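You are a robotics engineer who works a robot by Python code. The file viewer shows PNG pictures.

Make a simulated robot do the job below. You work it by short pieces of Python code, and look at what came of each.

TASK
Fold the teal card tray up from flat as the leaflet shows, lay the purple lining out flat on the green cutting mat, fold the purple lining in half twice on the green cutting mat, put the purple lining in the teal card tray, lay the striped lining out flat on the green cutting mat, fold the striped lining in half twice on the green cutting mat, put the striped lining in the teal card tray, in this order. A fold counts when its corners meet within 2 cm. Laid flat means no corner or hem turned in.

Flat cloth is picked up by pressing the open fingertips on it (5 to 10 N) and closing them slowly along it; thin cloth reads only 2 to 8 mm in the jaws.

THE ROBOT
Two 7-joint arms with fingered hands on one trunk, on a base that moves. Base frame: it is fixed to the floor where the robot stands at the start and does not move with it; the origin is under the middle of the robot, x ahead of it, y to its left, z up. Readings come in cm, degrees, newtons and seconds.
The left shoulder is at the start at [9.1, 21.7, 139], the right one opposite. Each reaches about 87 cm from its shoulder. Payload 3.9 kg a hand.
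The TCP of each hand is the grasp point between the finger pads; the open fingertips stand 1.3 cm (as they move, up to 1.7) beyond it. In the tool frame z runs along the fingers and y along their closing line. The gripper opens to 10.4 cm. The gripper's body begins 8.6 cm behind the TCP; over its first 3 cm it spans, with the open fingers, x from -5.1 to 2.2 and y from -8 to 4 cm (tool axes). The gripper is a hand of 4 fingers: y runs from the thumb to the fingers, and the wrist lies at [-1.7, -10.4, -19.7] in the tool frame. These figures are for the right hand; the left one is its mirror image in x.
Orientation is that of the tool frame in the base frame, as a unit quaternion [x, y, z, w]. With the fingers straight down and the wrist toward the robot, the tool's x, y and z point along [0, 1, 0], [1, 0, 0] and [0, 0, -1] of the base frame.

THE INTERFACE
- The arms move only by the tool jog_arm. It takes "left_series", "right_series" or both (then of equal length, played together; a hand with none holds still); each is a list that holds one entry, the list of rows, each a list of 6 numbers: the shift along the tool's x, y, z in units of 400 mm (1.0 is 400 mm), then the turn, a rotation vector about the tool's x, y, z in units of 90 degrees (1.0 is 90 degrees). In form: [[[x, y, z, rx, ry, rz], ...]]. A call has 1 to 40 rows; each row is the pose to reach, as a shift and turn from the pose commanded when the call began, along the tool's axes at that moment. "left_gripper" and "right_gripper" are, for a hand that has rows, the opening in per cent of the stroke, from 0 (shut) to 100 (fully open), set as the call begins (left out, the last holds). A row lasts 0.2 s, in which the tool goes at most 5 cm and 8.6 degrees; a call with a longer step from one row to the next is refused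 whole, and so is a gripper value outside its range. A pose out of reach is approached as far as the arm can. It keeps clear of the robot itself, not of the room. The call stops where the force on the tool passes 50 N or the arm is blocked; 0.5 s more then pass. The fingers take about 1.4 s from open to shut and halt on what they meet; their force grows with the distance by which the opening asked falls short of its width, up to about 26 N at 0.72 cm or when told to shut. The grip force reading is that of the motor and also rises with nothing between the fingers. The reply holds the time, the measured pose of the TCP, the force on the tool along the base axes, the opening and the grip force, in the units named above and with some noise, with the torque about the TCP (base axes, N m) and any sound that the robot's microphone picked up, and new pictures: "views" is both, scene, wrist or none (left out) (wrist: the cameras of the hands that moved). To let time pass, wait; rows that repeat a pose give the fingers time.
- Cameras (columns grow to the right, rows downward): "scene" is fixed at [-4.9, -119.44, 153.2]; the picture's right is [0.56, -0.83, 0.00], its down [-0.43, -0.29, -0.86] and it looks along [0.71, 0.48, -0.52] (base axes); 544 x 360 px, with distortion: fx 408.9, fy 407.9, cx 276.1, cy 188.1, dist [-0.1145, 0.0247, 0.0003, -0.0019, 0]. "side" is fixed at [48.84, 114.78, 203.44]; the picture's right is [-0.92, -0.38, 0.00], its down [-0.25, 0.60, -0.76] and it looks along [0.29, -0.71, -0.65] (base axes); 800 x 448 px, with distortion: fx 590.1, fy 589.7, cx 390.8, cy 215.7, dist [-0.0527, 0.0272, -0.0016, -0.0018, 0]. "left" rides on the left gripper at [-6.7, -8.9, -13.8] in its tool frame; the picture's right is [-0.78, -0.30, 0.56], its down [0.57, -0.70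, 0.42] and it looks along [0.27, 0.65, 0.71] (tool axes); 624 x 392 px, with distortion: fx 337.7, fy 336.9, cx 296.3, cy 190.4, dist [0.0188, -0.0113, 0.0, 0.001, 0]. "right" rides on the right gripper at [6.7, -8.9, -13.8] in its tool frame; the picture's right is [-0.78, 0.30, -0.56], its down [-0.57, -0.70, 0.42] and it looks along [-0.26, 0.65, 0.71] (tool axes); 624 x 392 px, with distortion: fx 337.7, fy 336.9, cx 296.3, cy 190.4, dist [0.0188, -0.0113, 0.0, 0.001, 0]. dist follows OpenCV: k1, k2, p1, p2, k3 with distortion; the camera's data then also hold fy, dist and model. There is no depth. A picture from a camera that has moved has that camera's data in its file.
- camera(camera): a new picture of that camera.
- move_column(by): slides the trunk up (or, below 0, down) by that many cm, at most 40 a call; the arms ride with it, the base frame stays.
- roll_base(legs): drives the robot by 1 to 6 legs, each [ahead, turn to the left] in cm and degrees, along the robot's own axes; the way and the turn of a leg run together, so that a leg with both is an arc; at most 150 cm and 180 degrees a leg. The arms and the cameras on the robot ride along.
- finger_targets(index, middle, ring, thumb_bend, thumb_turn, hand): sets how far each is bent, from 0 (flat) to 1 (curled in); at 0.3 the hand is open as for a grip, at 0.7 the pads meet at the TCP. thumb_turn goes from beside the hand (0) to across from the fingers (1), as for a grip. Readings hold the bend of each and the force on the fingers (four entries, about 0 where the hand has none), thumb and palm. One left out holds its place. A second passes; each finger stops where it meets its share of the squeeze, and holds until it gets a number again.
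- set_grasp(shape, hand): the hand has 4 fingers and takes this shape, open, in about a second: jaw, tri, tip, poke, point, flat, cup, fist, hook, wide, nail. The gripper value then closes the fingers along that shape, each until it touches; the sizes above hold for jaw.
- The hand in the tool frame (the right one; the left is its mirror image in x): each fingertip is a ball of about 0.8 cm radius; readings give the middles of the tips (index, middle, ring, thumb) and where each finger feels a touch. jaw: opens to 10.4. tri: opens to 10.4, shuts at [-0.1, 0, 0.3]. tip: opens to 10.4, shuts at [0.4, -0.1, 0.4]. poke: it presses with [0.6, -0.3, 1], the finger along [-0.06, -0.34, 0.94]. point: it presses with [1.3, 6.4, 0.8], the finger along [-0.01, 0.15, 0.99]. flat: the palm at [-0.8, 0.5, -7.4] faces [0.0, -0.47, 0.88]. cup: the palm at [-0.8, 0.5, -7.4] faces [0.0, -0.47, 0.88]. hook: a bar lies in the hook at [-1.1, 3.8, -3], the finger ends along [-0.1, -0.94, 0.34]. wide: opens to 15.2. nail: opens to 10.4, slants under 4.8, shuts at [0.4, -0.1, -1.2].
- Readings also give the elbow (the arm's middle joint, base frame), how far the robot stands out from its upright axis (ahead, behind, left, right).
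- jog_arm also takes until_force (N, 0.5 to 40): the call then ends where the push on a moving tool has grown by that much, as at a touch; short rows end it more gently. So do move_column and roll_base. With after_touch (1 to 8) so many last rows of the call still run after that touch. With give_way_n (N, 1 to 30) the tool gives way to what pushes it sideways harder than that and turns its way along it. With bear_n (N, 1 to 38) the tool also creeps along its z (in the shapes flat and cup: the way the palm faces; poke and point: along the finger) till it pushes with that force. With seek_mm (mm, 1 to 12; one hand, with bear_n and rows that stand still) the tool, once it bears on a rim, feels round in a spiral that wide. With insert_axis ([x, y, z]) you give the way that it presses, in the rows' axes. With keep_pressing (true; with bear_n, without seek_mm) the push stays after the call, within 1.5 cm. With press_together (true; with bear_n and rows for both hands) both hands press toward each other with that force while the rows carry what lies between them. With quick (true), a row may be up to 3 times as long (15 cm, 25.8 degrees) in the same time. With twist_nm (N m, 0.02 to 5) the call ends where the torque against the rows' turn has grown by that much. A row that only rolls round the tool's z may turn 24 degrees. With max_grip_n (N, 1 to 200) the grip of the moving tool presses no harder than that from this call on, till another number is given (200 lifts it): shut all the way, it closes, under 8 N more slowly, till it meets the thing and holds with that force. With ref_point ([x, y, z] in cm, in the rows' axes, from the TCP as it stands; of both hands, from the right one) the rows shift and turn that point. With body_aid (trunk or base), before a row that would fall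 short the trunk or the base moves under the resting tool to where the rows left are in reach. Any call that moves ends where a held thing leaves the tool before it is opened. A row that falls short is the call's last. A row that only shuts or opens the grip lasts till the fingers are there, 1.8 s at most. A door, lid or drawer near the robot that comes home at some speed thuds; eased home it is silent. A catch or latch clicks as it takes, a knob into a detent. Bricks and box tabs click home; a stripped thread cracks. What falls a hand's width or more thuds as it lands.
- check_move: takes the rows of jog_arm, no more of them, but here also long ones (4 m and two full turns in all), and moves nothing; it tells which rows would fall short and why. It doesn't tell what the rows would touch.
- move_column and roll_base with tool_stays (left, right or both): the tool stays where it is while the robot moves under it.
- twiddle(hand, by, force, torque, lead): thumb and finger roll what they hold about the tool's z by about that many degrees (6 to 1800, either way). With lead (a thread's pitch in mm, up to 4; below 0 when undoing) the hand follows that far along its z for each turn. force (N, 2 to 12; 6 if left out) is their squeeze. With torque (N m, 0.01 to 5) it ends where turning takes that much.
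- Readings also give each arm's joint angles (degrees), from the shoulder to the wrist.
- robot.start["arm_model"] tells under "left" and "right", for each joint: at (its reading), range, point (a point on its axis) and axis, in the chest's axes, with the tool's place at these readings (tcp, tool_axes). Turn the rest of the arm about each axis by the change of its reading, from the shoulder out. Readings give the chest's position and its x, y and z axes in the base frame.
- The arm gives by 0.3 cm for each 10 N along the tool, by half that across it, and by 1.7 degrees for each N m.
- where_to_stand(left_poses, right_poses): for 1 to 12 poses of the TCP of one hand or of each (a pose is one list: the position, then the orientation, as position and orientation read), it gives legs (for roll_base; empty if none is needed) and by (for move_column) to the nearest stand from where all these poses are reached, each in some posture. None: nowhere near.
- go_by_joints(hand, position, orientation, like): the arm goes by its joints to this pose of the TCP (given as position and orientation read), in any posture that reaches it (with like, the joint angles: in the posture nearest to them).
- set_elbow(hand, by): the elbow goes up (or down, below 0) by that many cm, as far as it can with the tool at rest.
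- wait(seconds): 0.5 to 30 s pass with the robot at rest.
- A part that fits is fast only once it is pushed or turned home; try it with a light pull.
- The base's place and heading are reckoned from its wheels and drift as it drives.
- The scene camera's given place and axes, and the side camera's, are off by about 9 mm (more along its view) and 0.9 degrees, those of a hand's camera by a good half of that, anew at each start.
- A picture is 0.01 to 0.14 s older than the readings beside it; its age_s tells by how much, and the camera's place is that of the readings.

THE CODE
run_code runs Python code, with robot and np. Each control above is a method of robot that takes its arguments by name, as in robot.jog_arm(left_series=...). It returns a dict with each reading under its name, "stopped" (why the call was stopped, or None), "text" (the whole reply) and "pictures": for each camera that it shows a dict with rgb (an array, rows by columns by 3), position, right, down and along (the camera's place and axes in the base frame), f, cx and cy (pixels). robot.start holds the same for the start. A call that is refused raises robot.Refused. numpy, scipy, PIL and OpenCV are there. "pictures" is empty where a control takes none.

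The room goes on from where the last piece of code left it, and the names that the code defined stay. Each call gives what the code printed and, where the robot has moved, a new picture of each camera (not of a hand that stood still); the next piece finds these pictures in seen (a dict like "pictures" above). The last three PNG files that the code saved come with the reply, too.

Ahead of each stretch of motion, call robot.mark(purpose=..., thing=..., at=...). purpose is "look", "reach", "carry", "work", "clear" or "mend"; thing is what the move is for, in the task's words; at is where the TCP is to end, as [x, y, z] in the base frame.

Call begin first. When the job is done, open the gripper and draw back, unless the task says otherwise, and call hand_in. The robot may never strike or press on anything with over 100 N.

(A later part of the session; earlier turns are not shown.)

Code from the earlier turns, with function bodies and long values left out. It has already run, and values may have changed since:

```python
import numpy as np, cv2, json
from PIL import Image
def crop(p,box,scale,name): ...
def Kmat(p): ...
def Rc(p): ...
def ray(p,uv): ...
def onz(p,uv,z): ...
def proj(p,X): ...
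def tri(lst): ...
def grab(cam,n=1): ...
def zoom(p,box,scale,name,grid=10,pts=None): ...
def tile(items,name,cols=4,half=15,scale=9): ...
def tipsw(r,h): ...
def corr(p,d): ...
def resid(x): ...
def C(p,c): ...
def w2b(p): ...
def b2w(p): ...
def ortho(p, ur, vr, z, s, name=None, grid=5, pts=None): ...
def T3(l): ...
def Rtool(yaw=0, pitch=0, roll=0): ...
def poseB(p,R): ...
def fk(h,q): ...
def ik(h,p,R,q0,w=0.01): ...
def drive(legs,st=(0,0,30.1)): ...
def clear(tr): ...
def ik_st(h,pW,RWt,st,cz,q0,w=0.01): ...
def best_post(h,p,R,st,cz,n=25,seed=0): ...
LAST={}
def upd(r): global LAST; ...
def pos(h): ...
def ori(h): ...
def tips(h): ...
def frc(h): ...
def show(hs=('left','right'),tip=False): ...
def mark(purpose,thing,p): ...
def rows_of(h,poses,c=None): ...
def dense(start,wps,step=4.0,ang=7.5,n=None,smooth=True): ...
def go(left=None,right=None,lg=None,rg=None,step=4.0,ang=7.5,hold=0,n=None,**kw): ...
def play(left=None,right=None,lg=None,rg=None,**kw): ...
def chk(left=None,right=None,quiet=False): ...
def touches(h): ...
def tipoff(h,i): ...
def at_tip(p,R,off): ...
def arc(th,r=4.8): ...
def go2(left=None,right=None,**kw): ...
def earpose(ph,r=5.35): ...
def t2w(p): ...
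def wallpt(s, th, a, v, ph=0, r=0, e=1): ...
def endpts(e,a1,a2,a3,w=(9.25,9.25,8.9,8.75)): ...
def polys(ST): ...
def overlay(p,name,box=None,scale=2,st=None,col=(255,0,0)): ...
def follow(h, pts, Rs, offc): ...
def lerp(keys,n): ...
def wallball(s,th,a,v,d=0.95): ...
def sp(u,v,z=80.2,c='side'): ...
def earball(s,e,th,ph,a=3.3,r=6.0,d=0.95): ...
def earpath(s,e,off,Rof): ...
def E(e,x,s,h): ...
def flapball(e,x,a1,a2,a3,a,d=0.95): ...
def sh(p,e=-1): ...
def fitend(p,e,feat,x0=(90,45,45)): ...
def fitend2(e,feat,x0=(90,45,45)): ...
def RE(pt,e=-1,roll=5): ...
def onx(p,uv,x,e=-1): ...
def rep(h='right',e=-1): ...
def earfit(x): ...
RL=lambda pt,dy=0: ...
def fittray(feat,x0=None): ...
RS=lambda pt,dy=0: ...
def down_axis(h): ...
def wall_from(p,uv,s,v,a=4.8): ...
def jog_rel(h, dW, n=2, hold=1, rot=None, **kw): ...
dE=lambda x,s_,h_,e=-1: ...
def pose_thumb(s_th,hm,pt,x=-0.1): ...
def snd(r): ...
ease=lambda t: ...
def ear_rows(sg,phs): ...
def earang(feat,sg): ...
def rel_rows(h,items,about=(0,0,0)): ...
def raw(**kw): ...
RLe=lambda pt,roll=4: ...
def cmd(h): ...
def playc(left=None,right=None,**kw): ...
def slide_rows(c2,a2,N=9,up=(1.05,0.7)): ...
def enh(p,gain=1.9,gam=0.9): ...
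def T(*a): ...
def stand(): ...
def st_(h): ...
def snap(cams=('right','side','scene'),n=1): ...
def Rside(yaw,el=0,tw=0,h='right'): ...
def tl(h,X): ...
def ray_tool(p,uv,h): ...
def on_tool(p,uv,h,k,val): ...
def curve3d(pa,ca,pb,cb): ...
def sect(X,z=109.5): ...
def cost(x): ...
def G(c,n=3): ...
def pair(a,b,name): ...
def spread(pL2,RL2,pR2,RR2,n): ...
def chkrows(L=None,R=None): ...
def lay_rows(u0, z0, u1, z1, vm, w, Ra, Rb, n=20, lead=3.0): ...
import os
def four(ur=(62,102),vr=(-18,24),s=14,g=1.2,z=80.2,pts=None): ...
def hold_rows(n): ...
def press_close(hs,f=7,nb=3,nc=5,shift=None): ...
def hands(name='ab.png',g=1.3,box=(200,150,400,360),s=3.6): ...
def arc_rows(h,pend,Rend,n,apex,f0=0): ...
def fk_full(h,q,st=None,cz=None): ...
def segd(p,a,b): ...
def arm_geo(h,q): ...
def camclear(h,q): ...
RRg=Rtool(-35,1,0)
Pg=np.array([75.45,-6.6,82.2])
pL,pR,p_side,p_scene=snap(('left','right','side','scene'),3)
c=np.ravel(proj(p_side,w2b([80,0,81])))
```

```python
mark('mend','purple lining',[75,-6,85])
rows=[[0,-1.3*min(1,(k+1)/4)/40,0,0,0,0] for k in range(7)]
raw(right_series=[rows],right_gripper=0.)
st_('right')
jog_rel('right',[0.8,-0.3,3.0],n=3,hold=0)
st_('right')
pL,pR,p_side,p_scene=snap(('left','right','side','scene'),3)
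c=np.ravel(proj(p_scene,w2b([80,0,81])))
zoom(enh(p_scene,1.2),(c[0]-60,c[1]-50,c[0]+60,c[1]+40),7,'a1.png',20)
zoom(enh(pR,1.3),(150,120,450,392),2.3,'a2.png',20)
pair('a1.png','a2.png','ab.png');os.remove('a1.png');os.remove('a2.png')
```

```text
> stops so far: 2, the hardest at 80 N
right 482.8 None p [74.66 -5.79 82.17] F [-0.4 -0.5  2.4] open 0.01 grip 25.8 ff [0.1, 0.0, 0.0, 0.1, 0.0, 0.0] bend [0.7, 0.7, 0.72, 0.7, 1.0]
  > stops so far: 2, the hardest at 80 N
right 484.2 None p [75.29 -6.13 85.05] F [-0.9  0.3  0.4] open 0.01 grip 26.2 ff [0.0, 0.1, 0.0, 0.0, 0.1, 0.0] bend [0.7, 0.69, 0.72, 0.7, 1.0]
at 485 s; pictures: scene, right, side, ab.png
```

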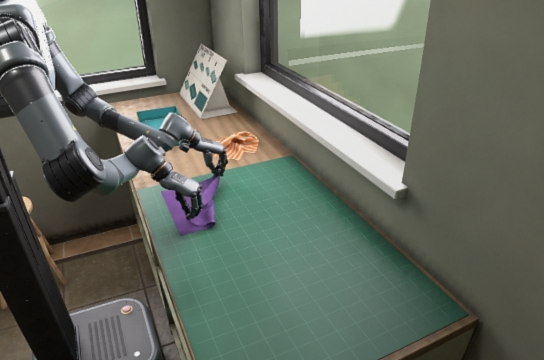

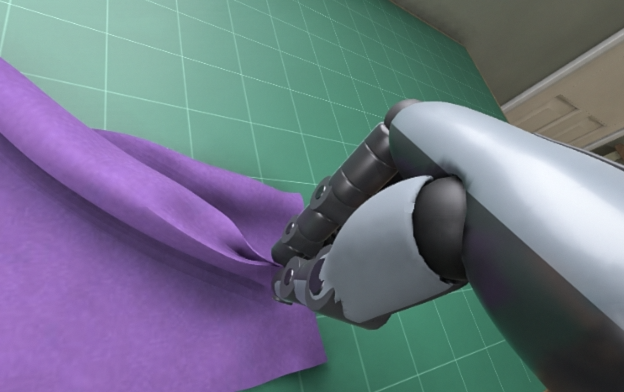

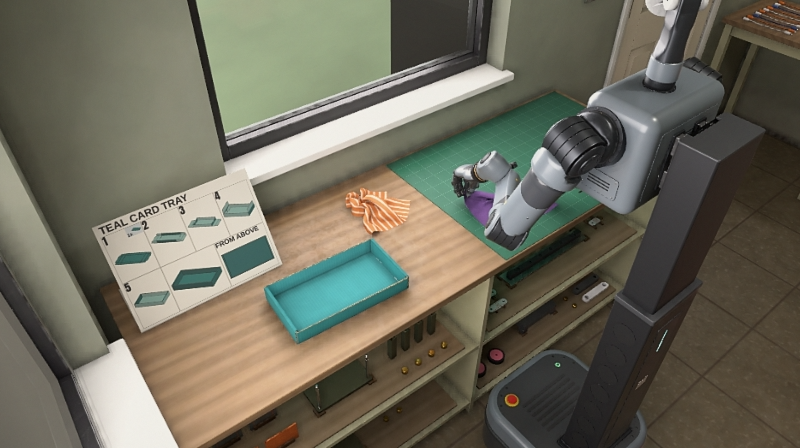

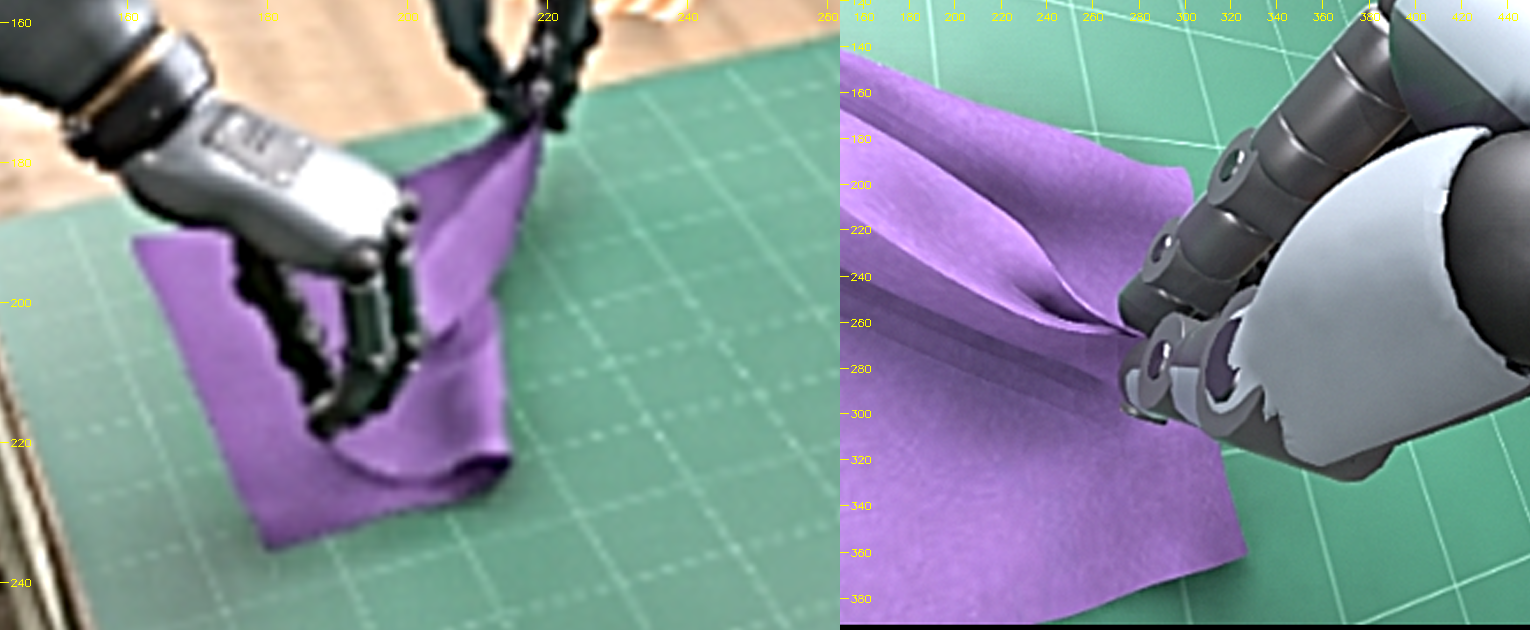

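```python
print(cmd('left')[0],cmd('right')[0])
R=arc_rows('right',[92.3,-9.0,83.0],Rtool(-28,3,0),14,[[83,-7.8,88.0]])
pl,Rl=cmd('left')
L=[(pl+np.array([0.6,0,-1.4])*max(0,(k-6)/8),Rl) for k in range(1,15)]
print(chkrows(L,R))
for p,_ in R: print(np.round(p,1), round(np.linalg.norm(p-pl),1), round(np.linalg.norm(p-np.array([70.1,-10.3,80.2])),1))
```

```text
[90.34285731 13.13979576 84.78      ] [75.2863495  -6.12966382 85.05      ]
True
[76.9 -6.5 86. ] 23.8 9.7
[78.5 -6.9 86.8] 23.3 11.2
[80.1 -7.2 87.5] 23.0 12.7
[81.6 -7.5 87.9] 22.7 14.1
[83.  -7.8 88. ] 22.4 15.3
[84.4 -8.  87.8] 22.2 16.4
[85.7 -8.2 87.4] 22.0 17.3
[87.  -8.4 86.8] 21.9 18.2
[88.1 -8.5 86.2] 21.8 19.0
[89.1 -8.7 85.5] 21.8 19.8
[90.1 -8.8 84.8] 21.9 20.5
[90.9 -8.9 84.1] 22.0 21.2
[91.7 -8.9 83.5] 22.1 21.9
[92.3 -9.  83. ] 22.3 22.4
at 485 s; pictures: scene, side
```

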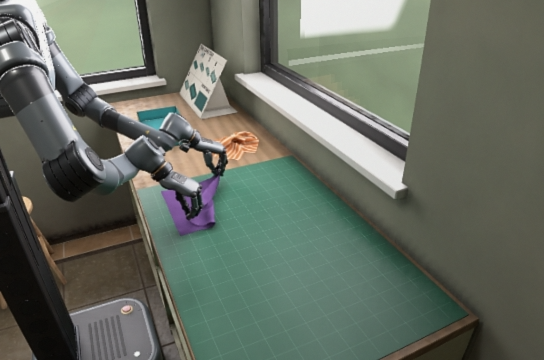

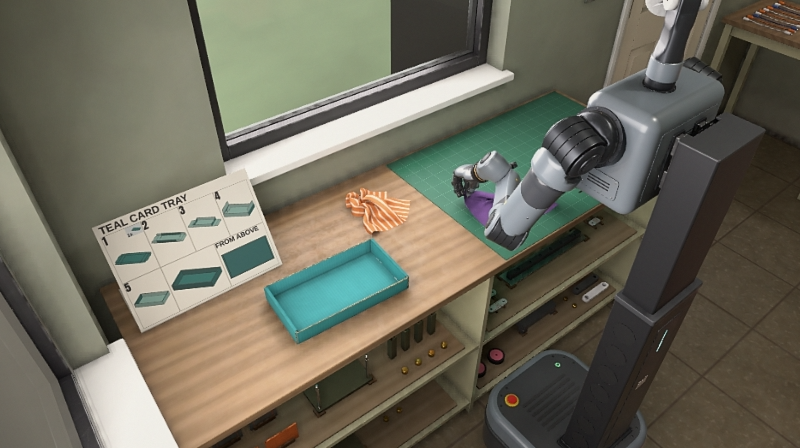

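```python
mark('mend','purple lining',[92.3,-9,83])
play(L,R)
st_('left');st_('right')
pL,pR,p_side,p_scene=snap(('left','right','side','scene'),3)
four()
def sc(c=(82,0,81),w=65,h=45,s=6,g=1.2,name='sc.png',cam=None):
    p=p_scene if cam is None else cam
    c=np.ravel(proj(p,w2b(list(c))))
    zoom(enh(p,g),(c[0]-w,c[1]-h,c[0]+w,c[1]+h),s,name,20)
sc((84,2,81),s=8)
Image.fromarray(np.hstack([enh(pL,1.3)['rgb'],enh(pR,1.3)['rgb']])).save('hh.png')
```

```text
> stops so far: 2, the hardest at 80 N
left 488.1 None p [91.2 13.3 83.3] F [-0.1  0.4 -0.7] open 0.01 grip 12.4 ff [0.0, 0.0, 0.0, 0.0, 0.1, 0.0] bend [0.67, 0.7, 0.72, 0.7, 1.0]
right 488.1 None p [92.36 -8.99 83.1 ] F [ 0.8  0.1 -0.4] open 0.01 grip 25.9 ff [0.0, 0.1, 0.0, 0.0, 0.0, 0.1] bend [0.7, 0.69, 0.72, 0.7, 1.0]
at 488 s; pictures: scene, right, left, side, four.png, sc.png, hh.png
```

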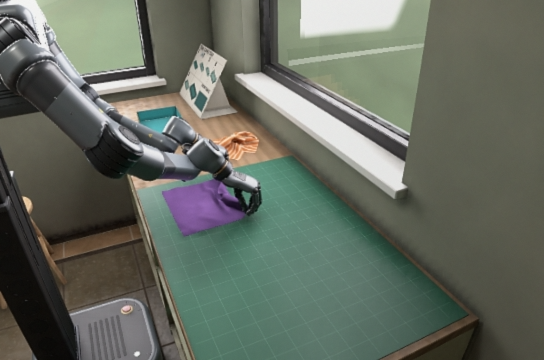

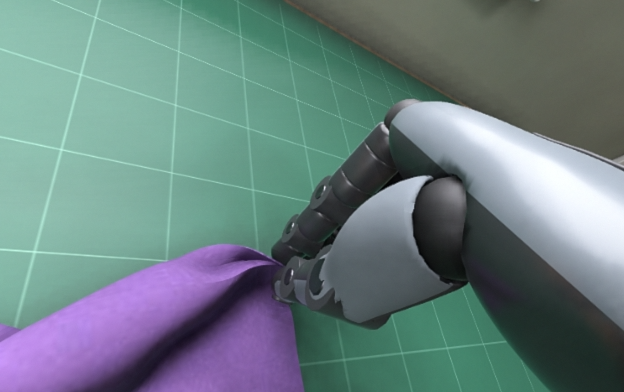

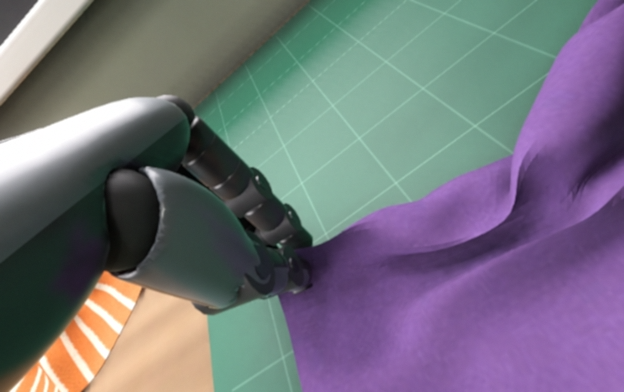

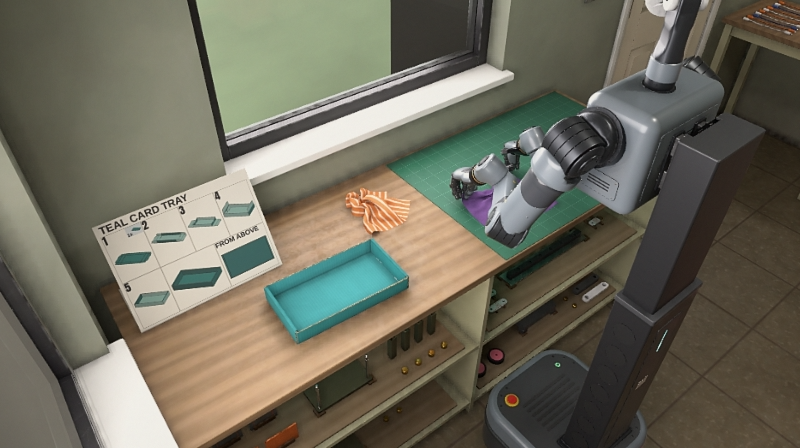

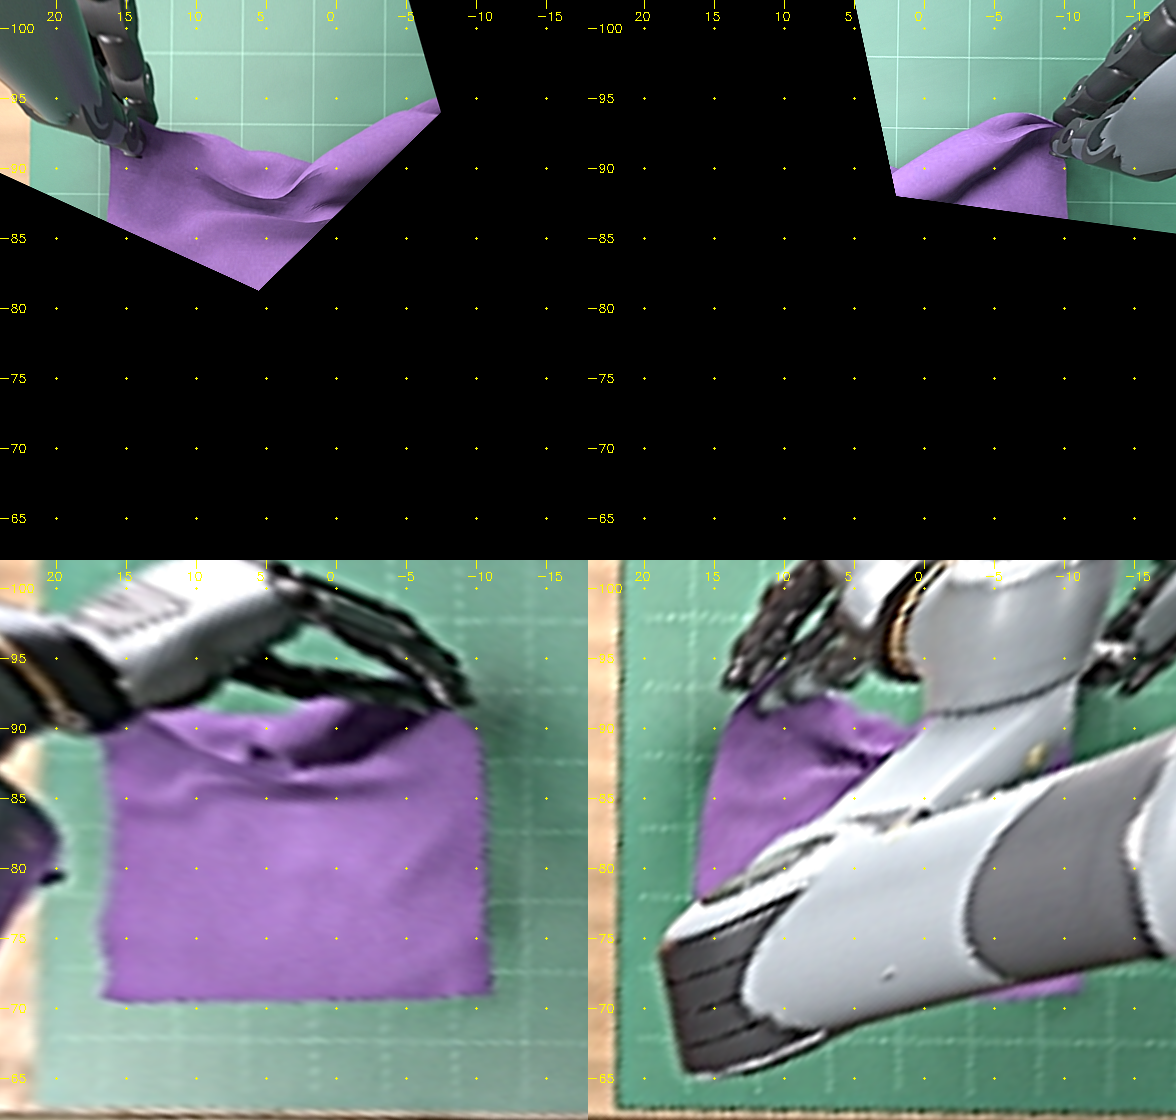

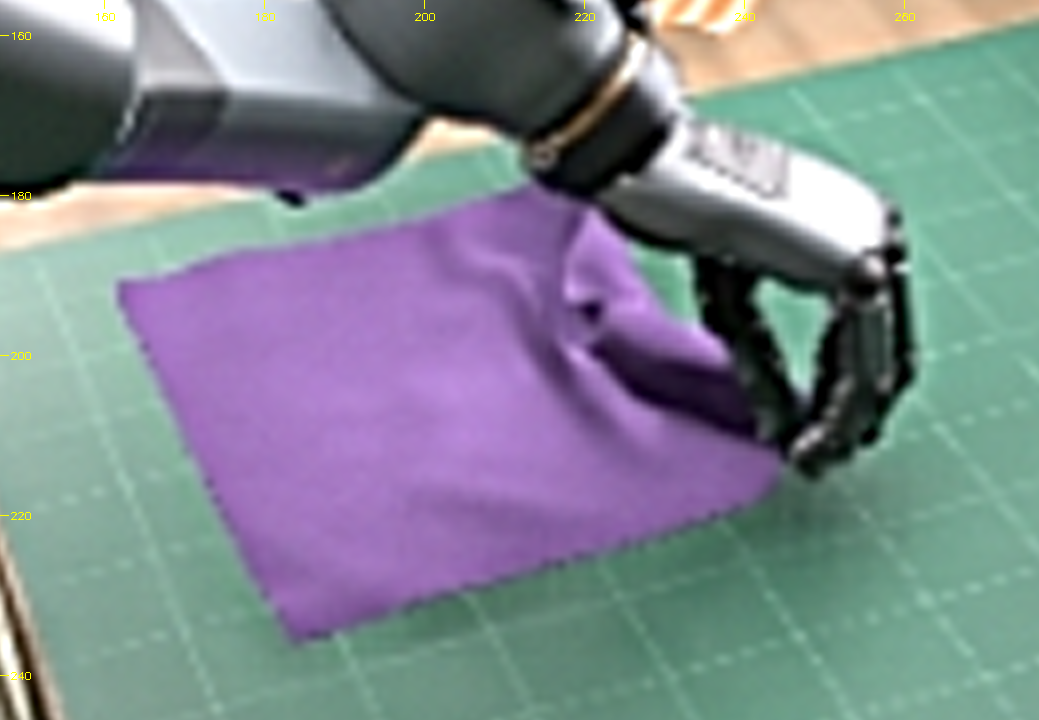

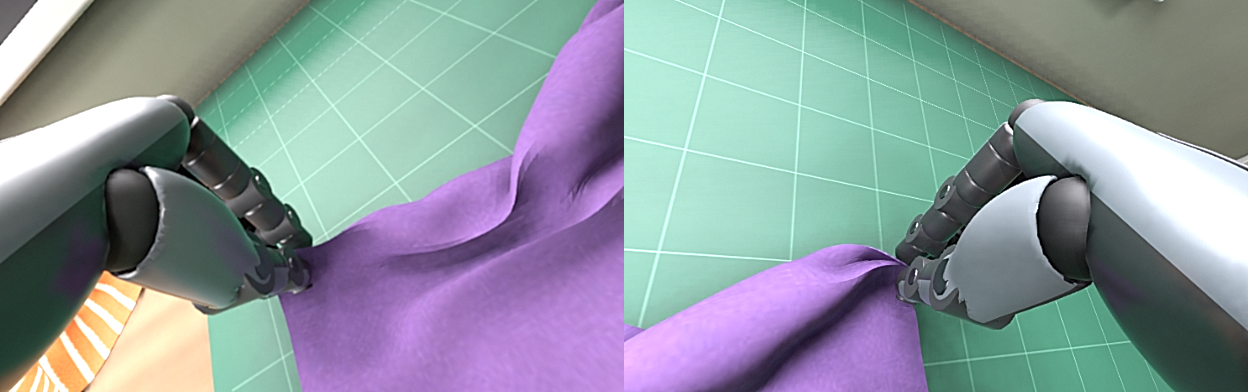

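```python
mark('mend','purple lining',[93.8,-10.3,82.8])
go2(left=[([92.6,14.4,82.9],Rtool(5,3,-1))],right=[([93.8,-10.3,82.7],Rtool(-28,2,0))],n=4,until_force=5)
st_('left');st_('right')
def look(ur=(62,102),vr=(-18,24),c=(84,2,81),s=14,hh=True):
    global pL,pR,p_side,p_scene
    pL,pR,p_side,p_scene=snap(('left','right','side','scene'),3)
    four(ur,vr,s)
    sc(c,s=8)
look()
```

```text
> stops so far: 2, the hardest at 80 N
left 489.5 None p [92.56 14.3  82.76] F [ 0.1 -0.   0.6] open 0.01 grip 12.3 ff [0.0, 0.0, 0.0, 0.0, 0.0, 0.0] bend [0.67, 0.7, 0.72, 0.7, 1.0]
right 489.5 None p [ 93.86 -10.36  82.65] F [ 0.2  0.6 -0.5] open 0.01 grip 25.5 ff [0.0, 0.1, 0.0, 0.0, 0.1, 0.0] bend [0.7, 0.69, 0.72, 0.7, 1.0]
at 489 s; pictures: scene, right, left, side, four.png, sc.png
```

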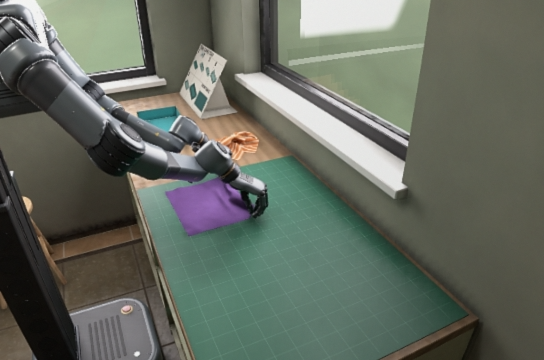

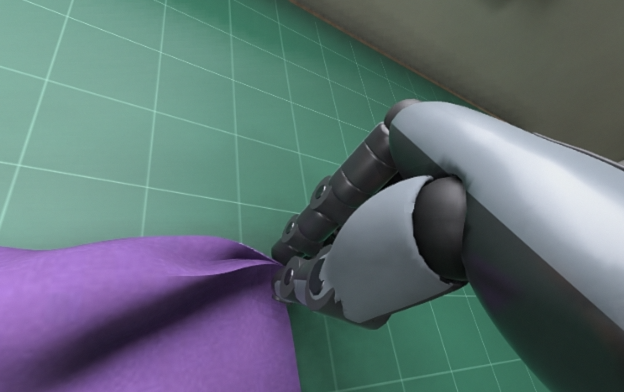

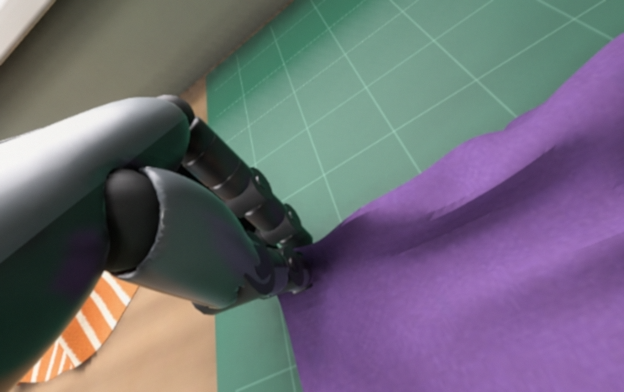

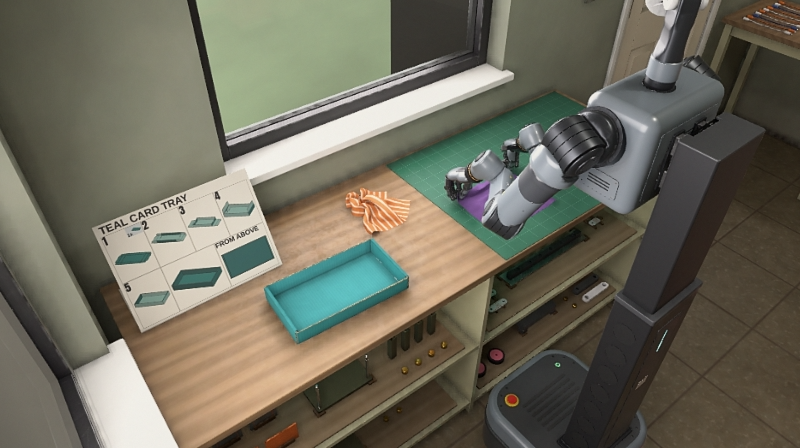

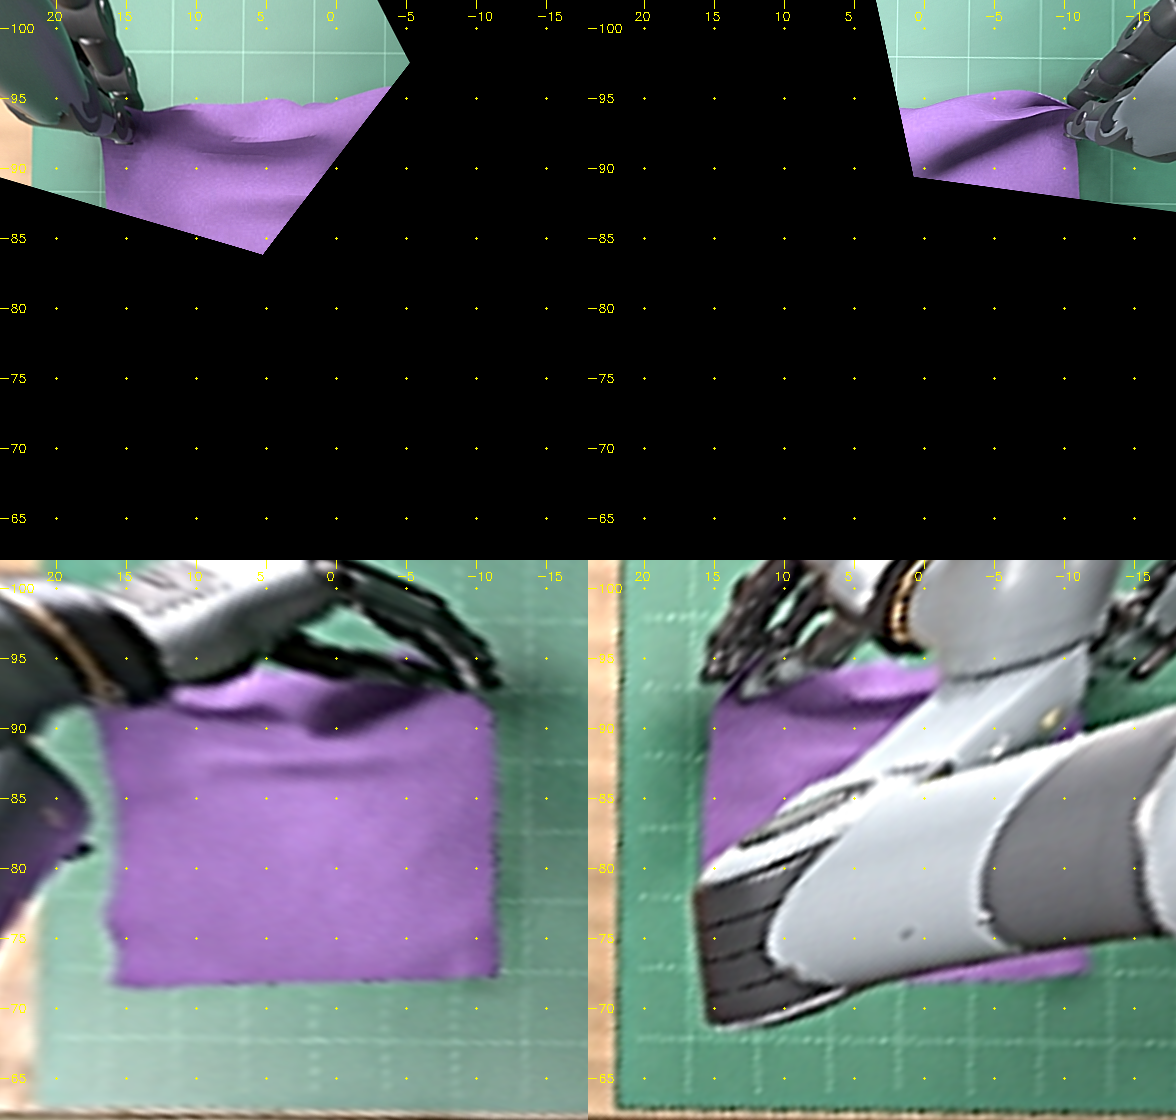

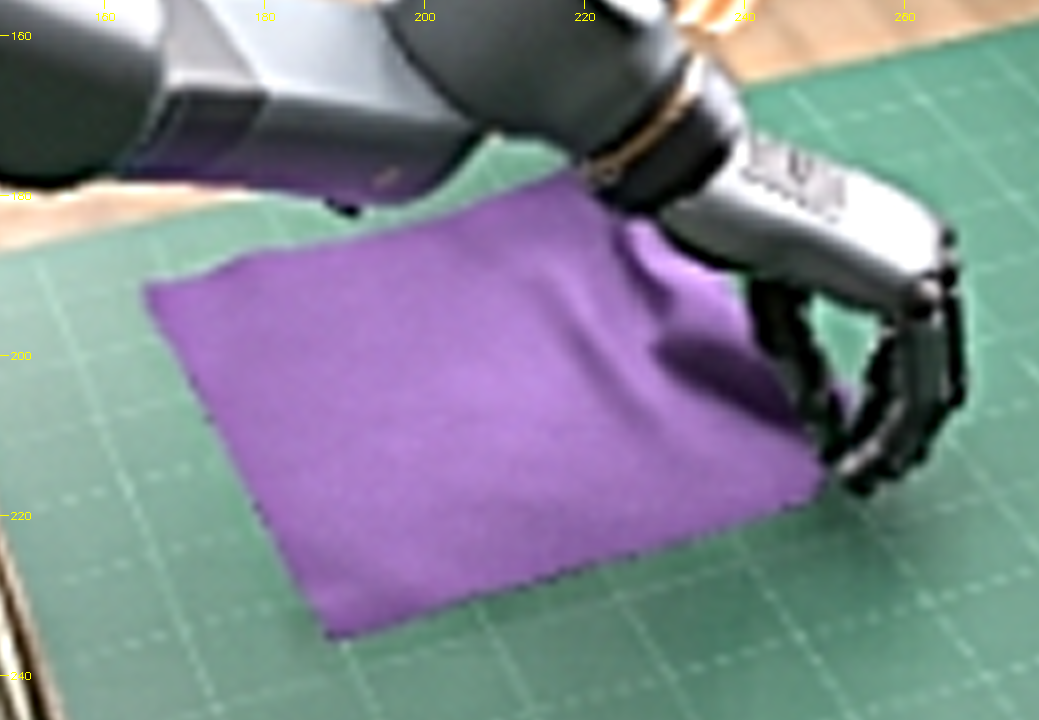

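```python
def yshift(h,d,dz=0):
    p,R=cmd(h);y=R.apply([0,1,0]);y[2]=0;y/=np.linalg.norm(y);return p+y*d+np.array([0,0,dz])
Ls=[(yshift('left',d,dz),cmd('left')[1]) for d,dz in((0.8,0),(1.6,0),(2.4,0),(3.2,0.3),(3.8,1.5),(3.8,3.5))]
Rs=[(yshift('right',d,dz),cmd('right')[1]) for d,dz in((0.8,0),(1.6,0),(2.4,0),(3.2,0.3),(3.8,1.5),(3.8,3.5))]
Ls+=dense(Ls[-1],[([93,13.8,89],Rtool(3,3,0)),([86,12,89.5],Rtool(0,1,0))],3,6,5)
Rs+=dense(Rs[-1],[([94,-10.5,89],Rtool(-18,2,0)),([86,-7.5,89.5],Rtool(0,1,0))],3,6,5)
print(len(Ls),len(Rs),chkrows(Ls,Rs))
```

```text
11 11 True
at 489 s; pictures: scene, side
```

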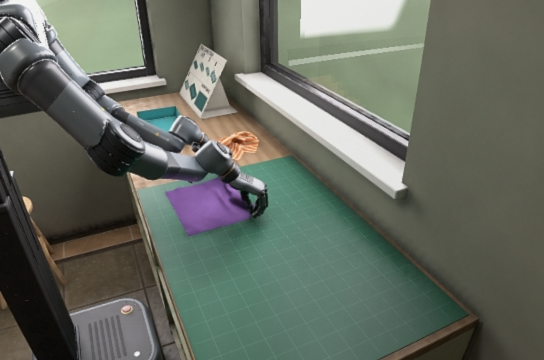

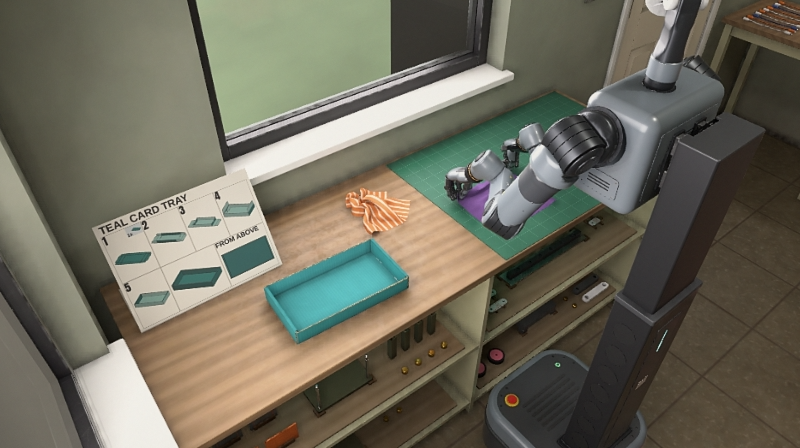

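```python
mark('clear','purple lining',Ls[8][0])
play(Ls[:9],Rs[:9],lg=48,rg=48,max_grip_n=200)
st_('left');st_('right')
look(ur=(66,106))
```

```text
> stops so far: 2, the hardest at 80 N
left 491.8 None p [90.41 13.11 89.4 ] F [-0.5  0.1  0. ] open 4.95 grip 0.0 ff [0.1, 0.1, 0.0, 0.0, 0.0, 0.1] bend [0.51, 0.51, 0.51, 0.51, 1.0]
right 491.8 None p [90.97 -9.23 89.18] F [-0.3  0.4 -0.7] open 4.93 grip 0.1 ff [0.0, 0.0, 0.1, 0.1, 0.0, 0.0] bend [0.51, 0.51, 0.51, 0.51, 1.0]
at 492 s; pictures: scene, right, left, side, four.png, sc.png
```

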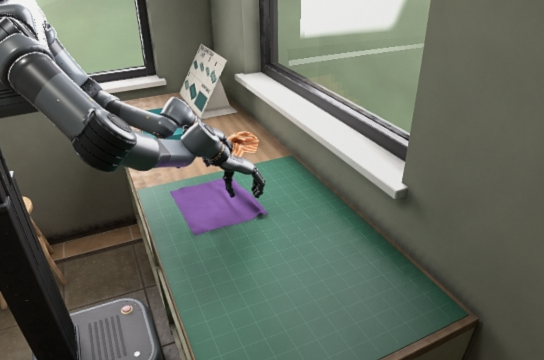

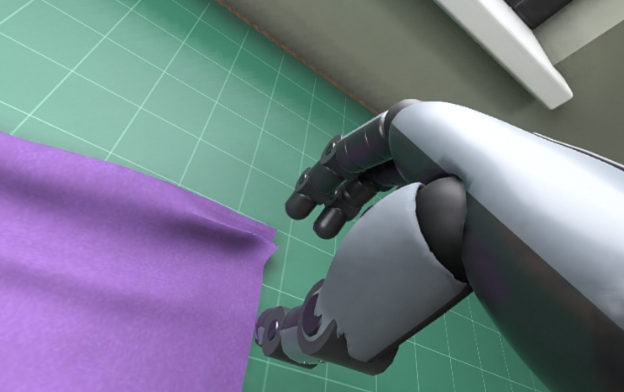

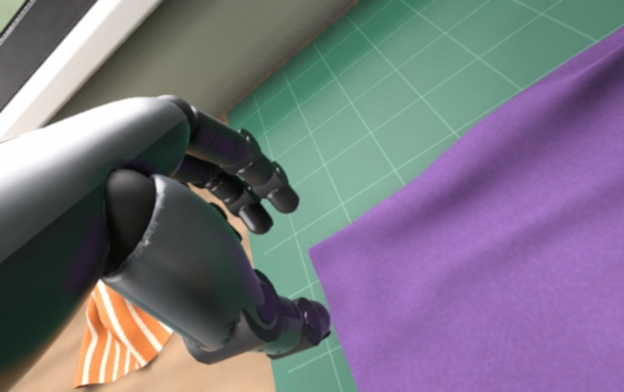

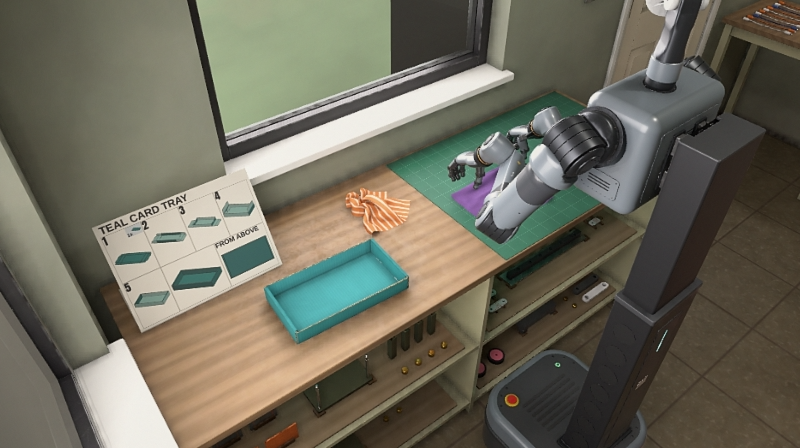

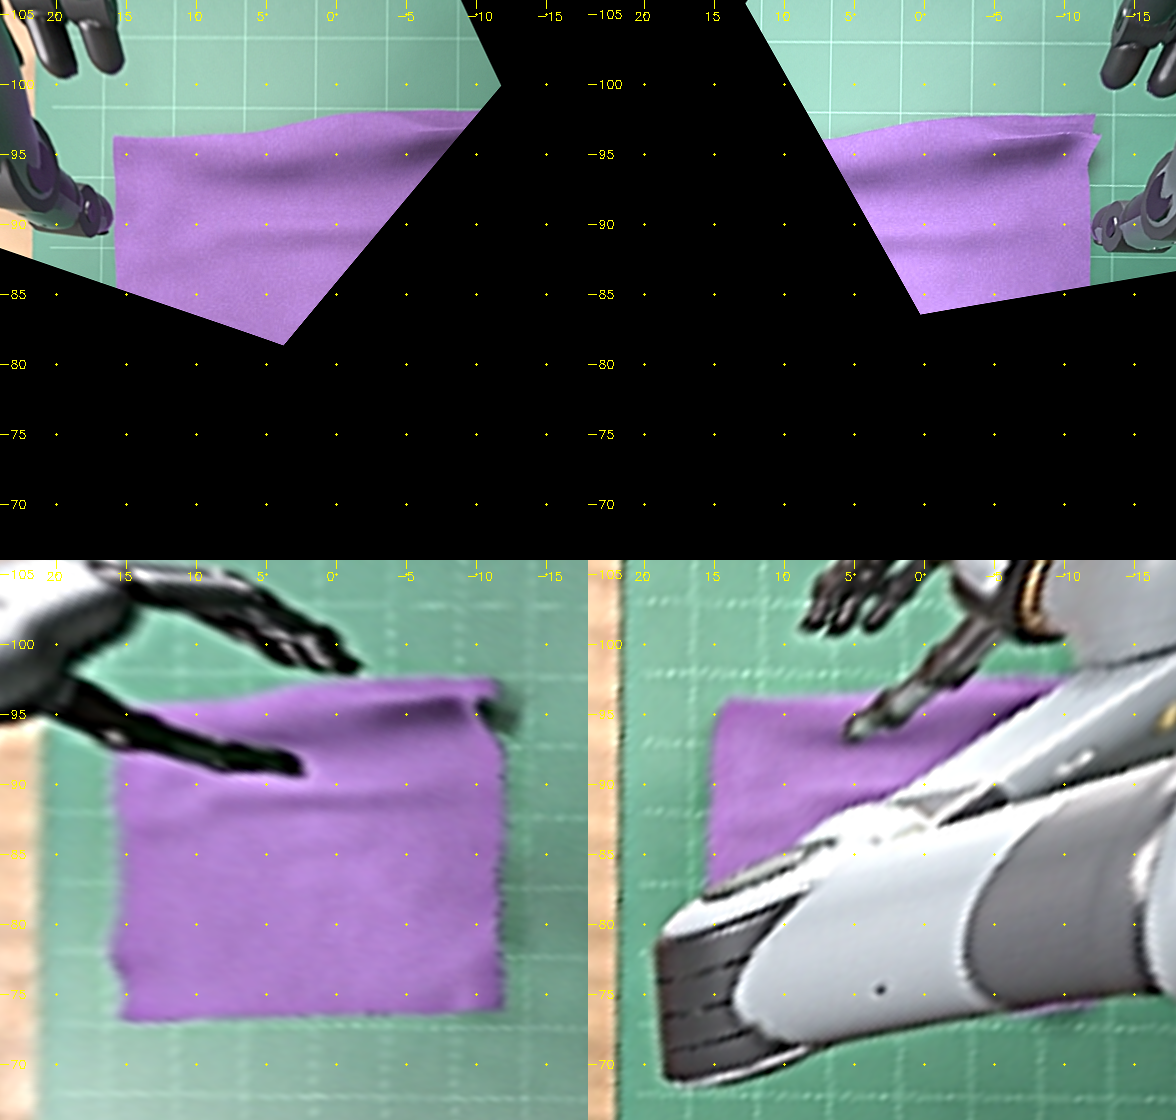

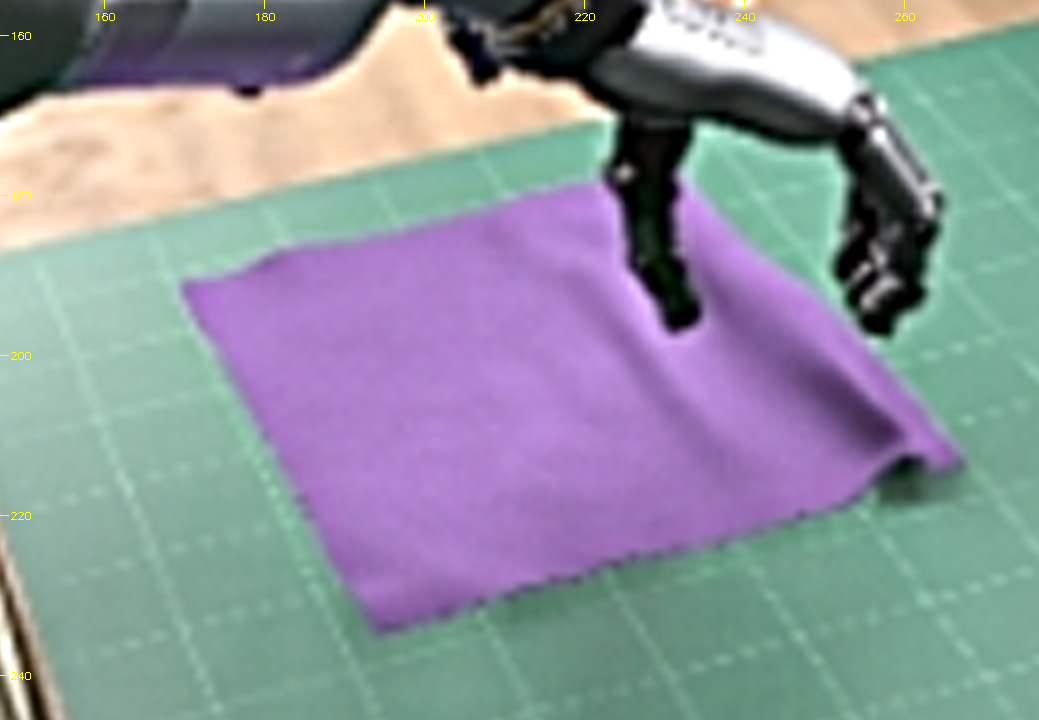

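```python
pL=G('left',5);p_side=G('side',6)
zoom(enh(pL,1.5),(290,160,470,330),5,'a1.png',20)
c=np.ravel(proj(p_side,w2b([94,13,80.3])))
zoom(enh(p_side,1.4),(c[0]-25,c[1]-25,c[0]+25,c[1]+25),17,'a2.png',10)
pair('a1.png','a2.png','ab.png');os.remove('a1.png');os.remove('a2.png')
```

```text
at 492 s; pictures: ab.png
```

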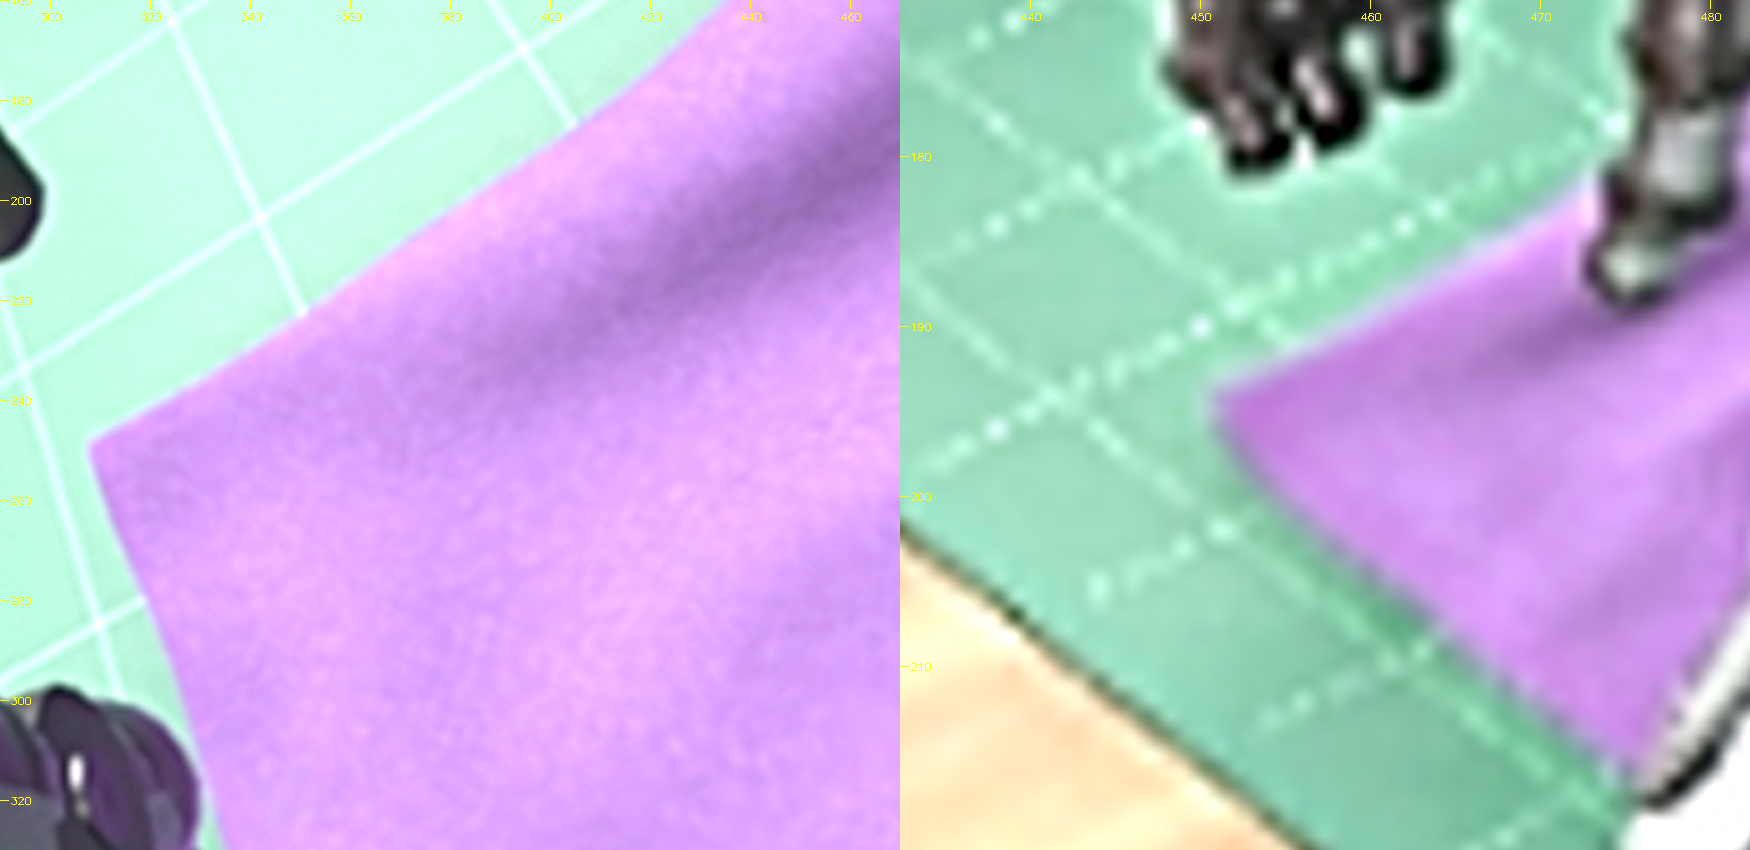

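```python
print('FL',T((pL,(308,248.5)),(p_side,(450.7,194.3))))
for z in (80.2,81,82): print(z,np.round(b2w(onz(pL,(308,248.5),z)),1),np.round(b2w(onz(p_side,(450.7,194.3),z)),1))
# scene
def scp(x,y,c=(84,2,81),w=65,h=45,s=8):
    cc=np.ravel(proj(p_scene,w2b(list(c))));return (cc[0]-w+x/s,cc[1]-h+y/s)
for n,(x,y) in dict(NL=(181,284),NR=(377,634),FR=(965,464),ridge=(908,456)).items():
    print(n,np.round(b2w(onz(p_scene,scp(x,y),80.25)),1))
print('FR',T((pR,(277,229)),(p_scene,scp(965,464))),'ridge',T((pR,(278,247)),(p_scene,scp(908,456))))
```

```text
FL (array([95.2, 15.2, 81.5]), array([[ 1.8,  2.3],
       [-0.4, -0.5]]))
80.2 [[96.3 15.9 80.2]] [[96.  14.1 80.2]]
81 [[95.8 15.5 81. ]] [[95.3 14.8 81. ]]
82 [[95.1 15.1 82. ]] [[94.4 15.7 82. ]]
NL [[73.1 15.2 80.2]]
NR [[ 73.9 -11.9  80.2]]
FR [[ 97.5 -11.6  80.2]]
ridge [[ 95.7 -10.1  80.2]]
FR (array([ 97.4, -12. ,  80.6]), array([[-0.7,  1.7],
       [ 0.4, -0.3]])) ridge (array([ 95.2, -11.8,  81.7]), array([[-1.1,  2.7],
       [ 0.6, -0.5]]))
at 492 s; pictures: none, as the robot has not moved
```

```python
for h in ('left','right'):
    t=np.array(tips(h));print(h,np.round(ori(h).inv().apply(t-pos(h)),2))
print(LAST['left_joints'] if 'left_joints' in LAST else list(LAST.keys()))
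```

```text
left [[-1.06  3.32  0.43]
 [ 1.15  3.28  0.47]
 [ 3.19  3.22  0.1 ]
 [-0.01 -3.36  0.26]]
right [[ 0.97  3.28  0.4 ]
 [-1.11  3.35  0.38]
 [-3.17  3.31 -0.01]
 [-0.01 -3.43  0.34]]
['stopped', 'text', 'time_s', 'left_position', 'left_orientation', 'left_contact_force', 'left_wrist_torque', 'left_opening', 'left_grip_force', 'left_shape', 'left_bend', 'left_finger forces', 'left_fingertips', 'left_joint angles', 'left_elbow', 'right_position', 'right_orientation', 'right_contact_force', 'right_wrist_torque', 'right_opening', 'right_grip_force', 'right_shape', 'right_bend', 'right_finger forces', 'right_fingertips', 'right_joint angles', 'right_elbow', 'trunk travel left (down, up)', 'robot x, y, heading', 'stands out', 'chest position', 'chest axes', "left joints allow a turn about the tool's z of", 'left_touch', 'stopped in row 8 (left hand)', 'left_mean force', 'left_still pressing with', 'right_mean force', 'right hand out of reach, approached as far as the arm can', "right joints allow a turn about the tool's z of", 'right_touch', 'stopped in row 11 (right hand)', 'stopped in row 7 (right hand)', 'stopped in row 3 (left hand)', 'heard', 'right_still pressing with', 'stops so far', 'stopped in row 12 (right hand)', 'cut short', 'stopped in row 9 (left hand)']
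at 492 s; pictures: none, as the robot has not moved
```

```python
mark('reach','purple lining',[85.5,11.7,81.6])
go2(left=[([86.3,11.9,85.5],Rtool(2,1,0)),([85.5,11.7,82.1],Rtool(2,1,0))],right=[([86.9,-8.5,85.5],Rtool(1,1,0)),([86.1,-8.4,82.1],Rtool(2,1,0))],step=2.2)
st_('left');st_('right')
mark('work','purple lining',[85.5,11.7,81.6])
press_close(['left','right'],7,3,5)
look(ur=(66,106))
Image.fromarray(np.hstack([enh(pL,1.3)['rgb'],enh(pR,1.3)['rgb']])).save('hh.png')
```

```text
> stops so far: 2, the hardest at 80 N
left 493.3 None p [85.47 11.69 82.12] F [-0.6 -0.4  0. ] open 4.95 grip 0.1 ff [0.0, 0.0, 0.0, 0.0, 0.0, 0.0] bend [0.51, 0.51, 0.51, 0.51, 1.0]
right 493.3 None p [86.17 -8.33 82.08] F [-0.7 -0.2  0. ] open 4.93 grip 0.1 ff [0.0, 0.0, 0.1, 0.0, 0.0, 0.0] bend [0.51, 0.51, 0.51, 0.51, 1.0]
  > stops so far: 2, the hardest at 80 N
left 494.3 None p [85.54 11.64 81.69] F [1.2 1.1 6.6] open 4.91 grip 0.0 ff [0.0, 0.1, 0.0, 0.0, 0.6, 0.0] bend [0.51, 0.51, 0.51, 0.52, 1.0]
right 494.3 None p [86.23 -8.46 81.68] F [-0.3  0.4  8.2] open 4.96 grip 0.0 ff [0.0, 0.0, 0.0, 0.0, 0.4, 0.1] bend [0.51, 0.51, 0.51, 0.5, 1.0]
  > stops so far: 2, the hardest at 80 N
left 495.8 None p [85.5  11.58 81.71] F [-1.5 -0.8  7.6] open 1.48 grip 0.0 ff [0.0, 0.0, 0.1, 0.0, 0.9, 0.1] bend [0.64, 0.68, 0.7, 0.6, 1.0]
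right 495.8 None p [86.19 -8.43 81.72] F [-2.2  0.1  8.7] open 1.58 grip 0.0 ff [0.1, 0.0, 0.1, 0.0, 0.9, 0.0] bend [0.67, 0.67, 0.66, 0.6, 1.0]
at 497 s; pictures: scene, right, left, side, four.png, sc.png, hh.png
```

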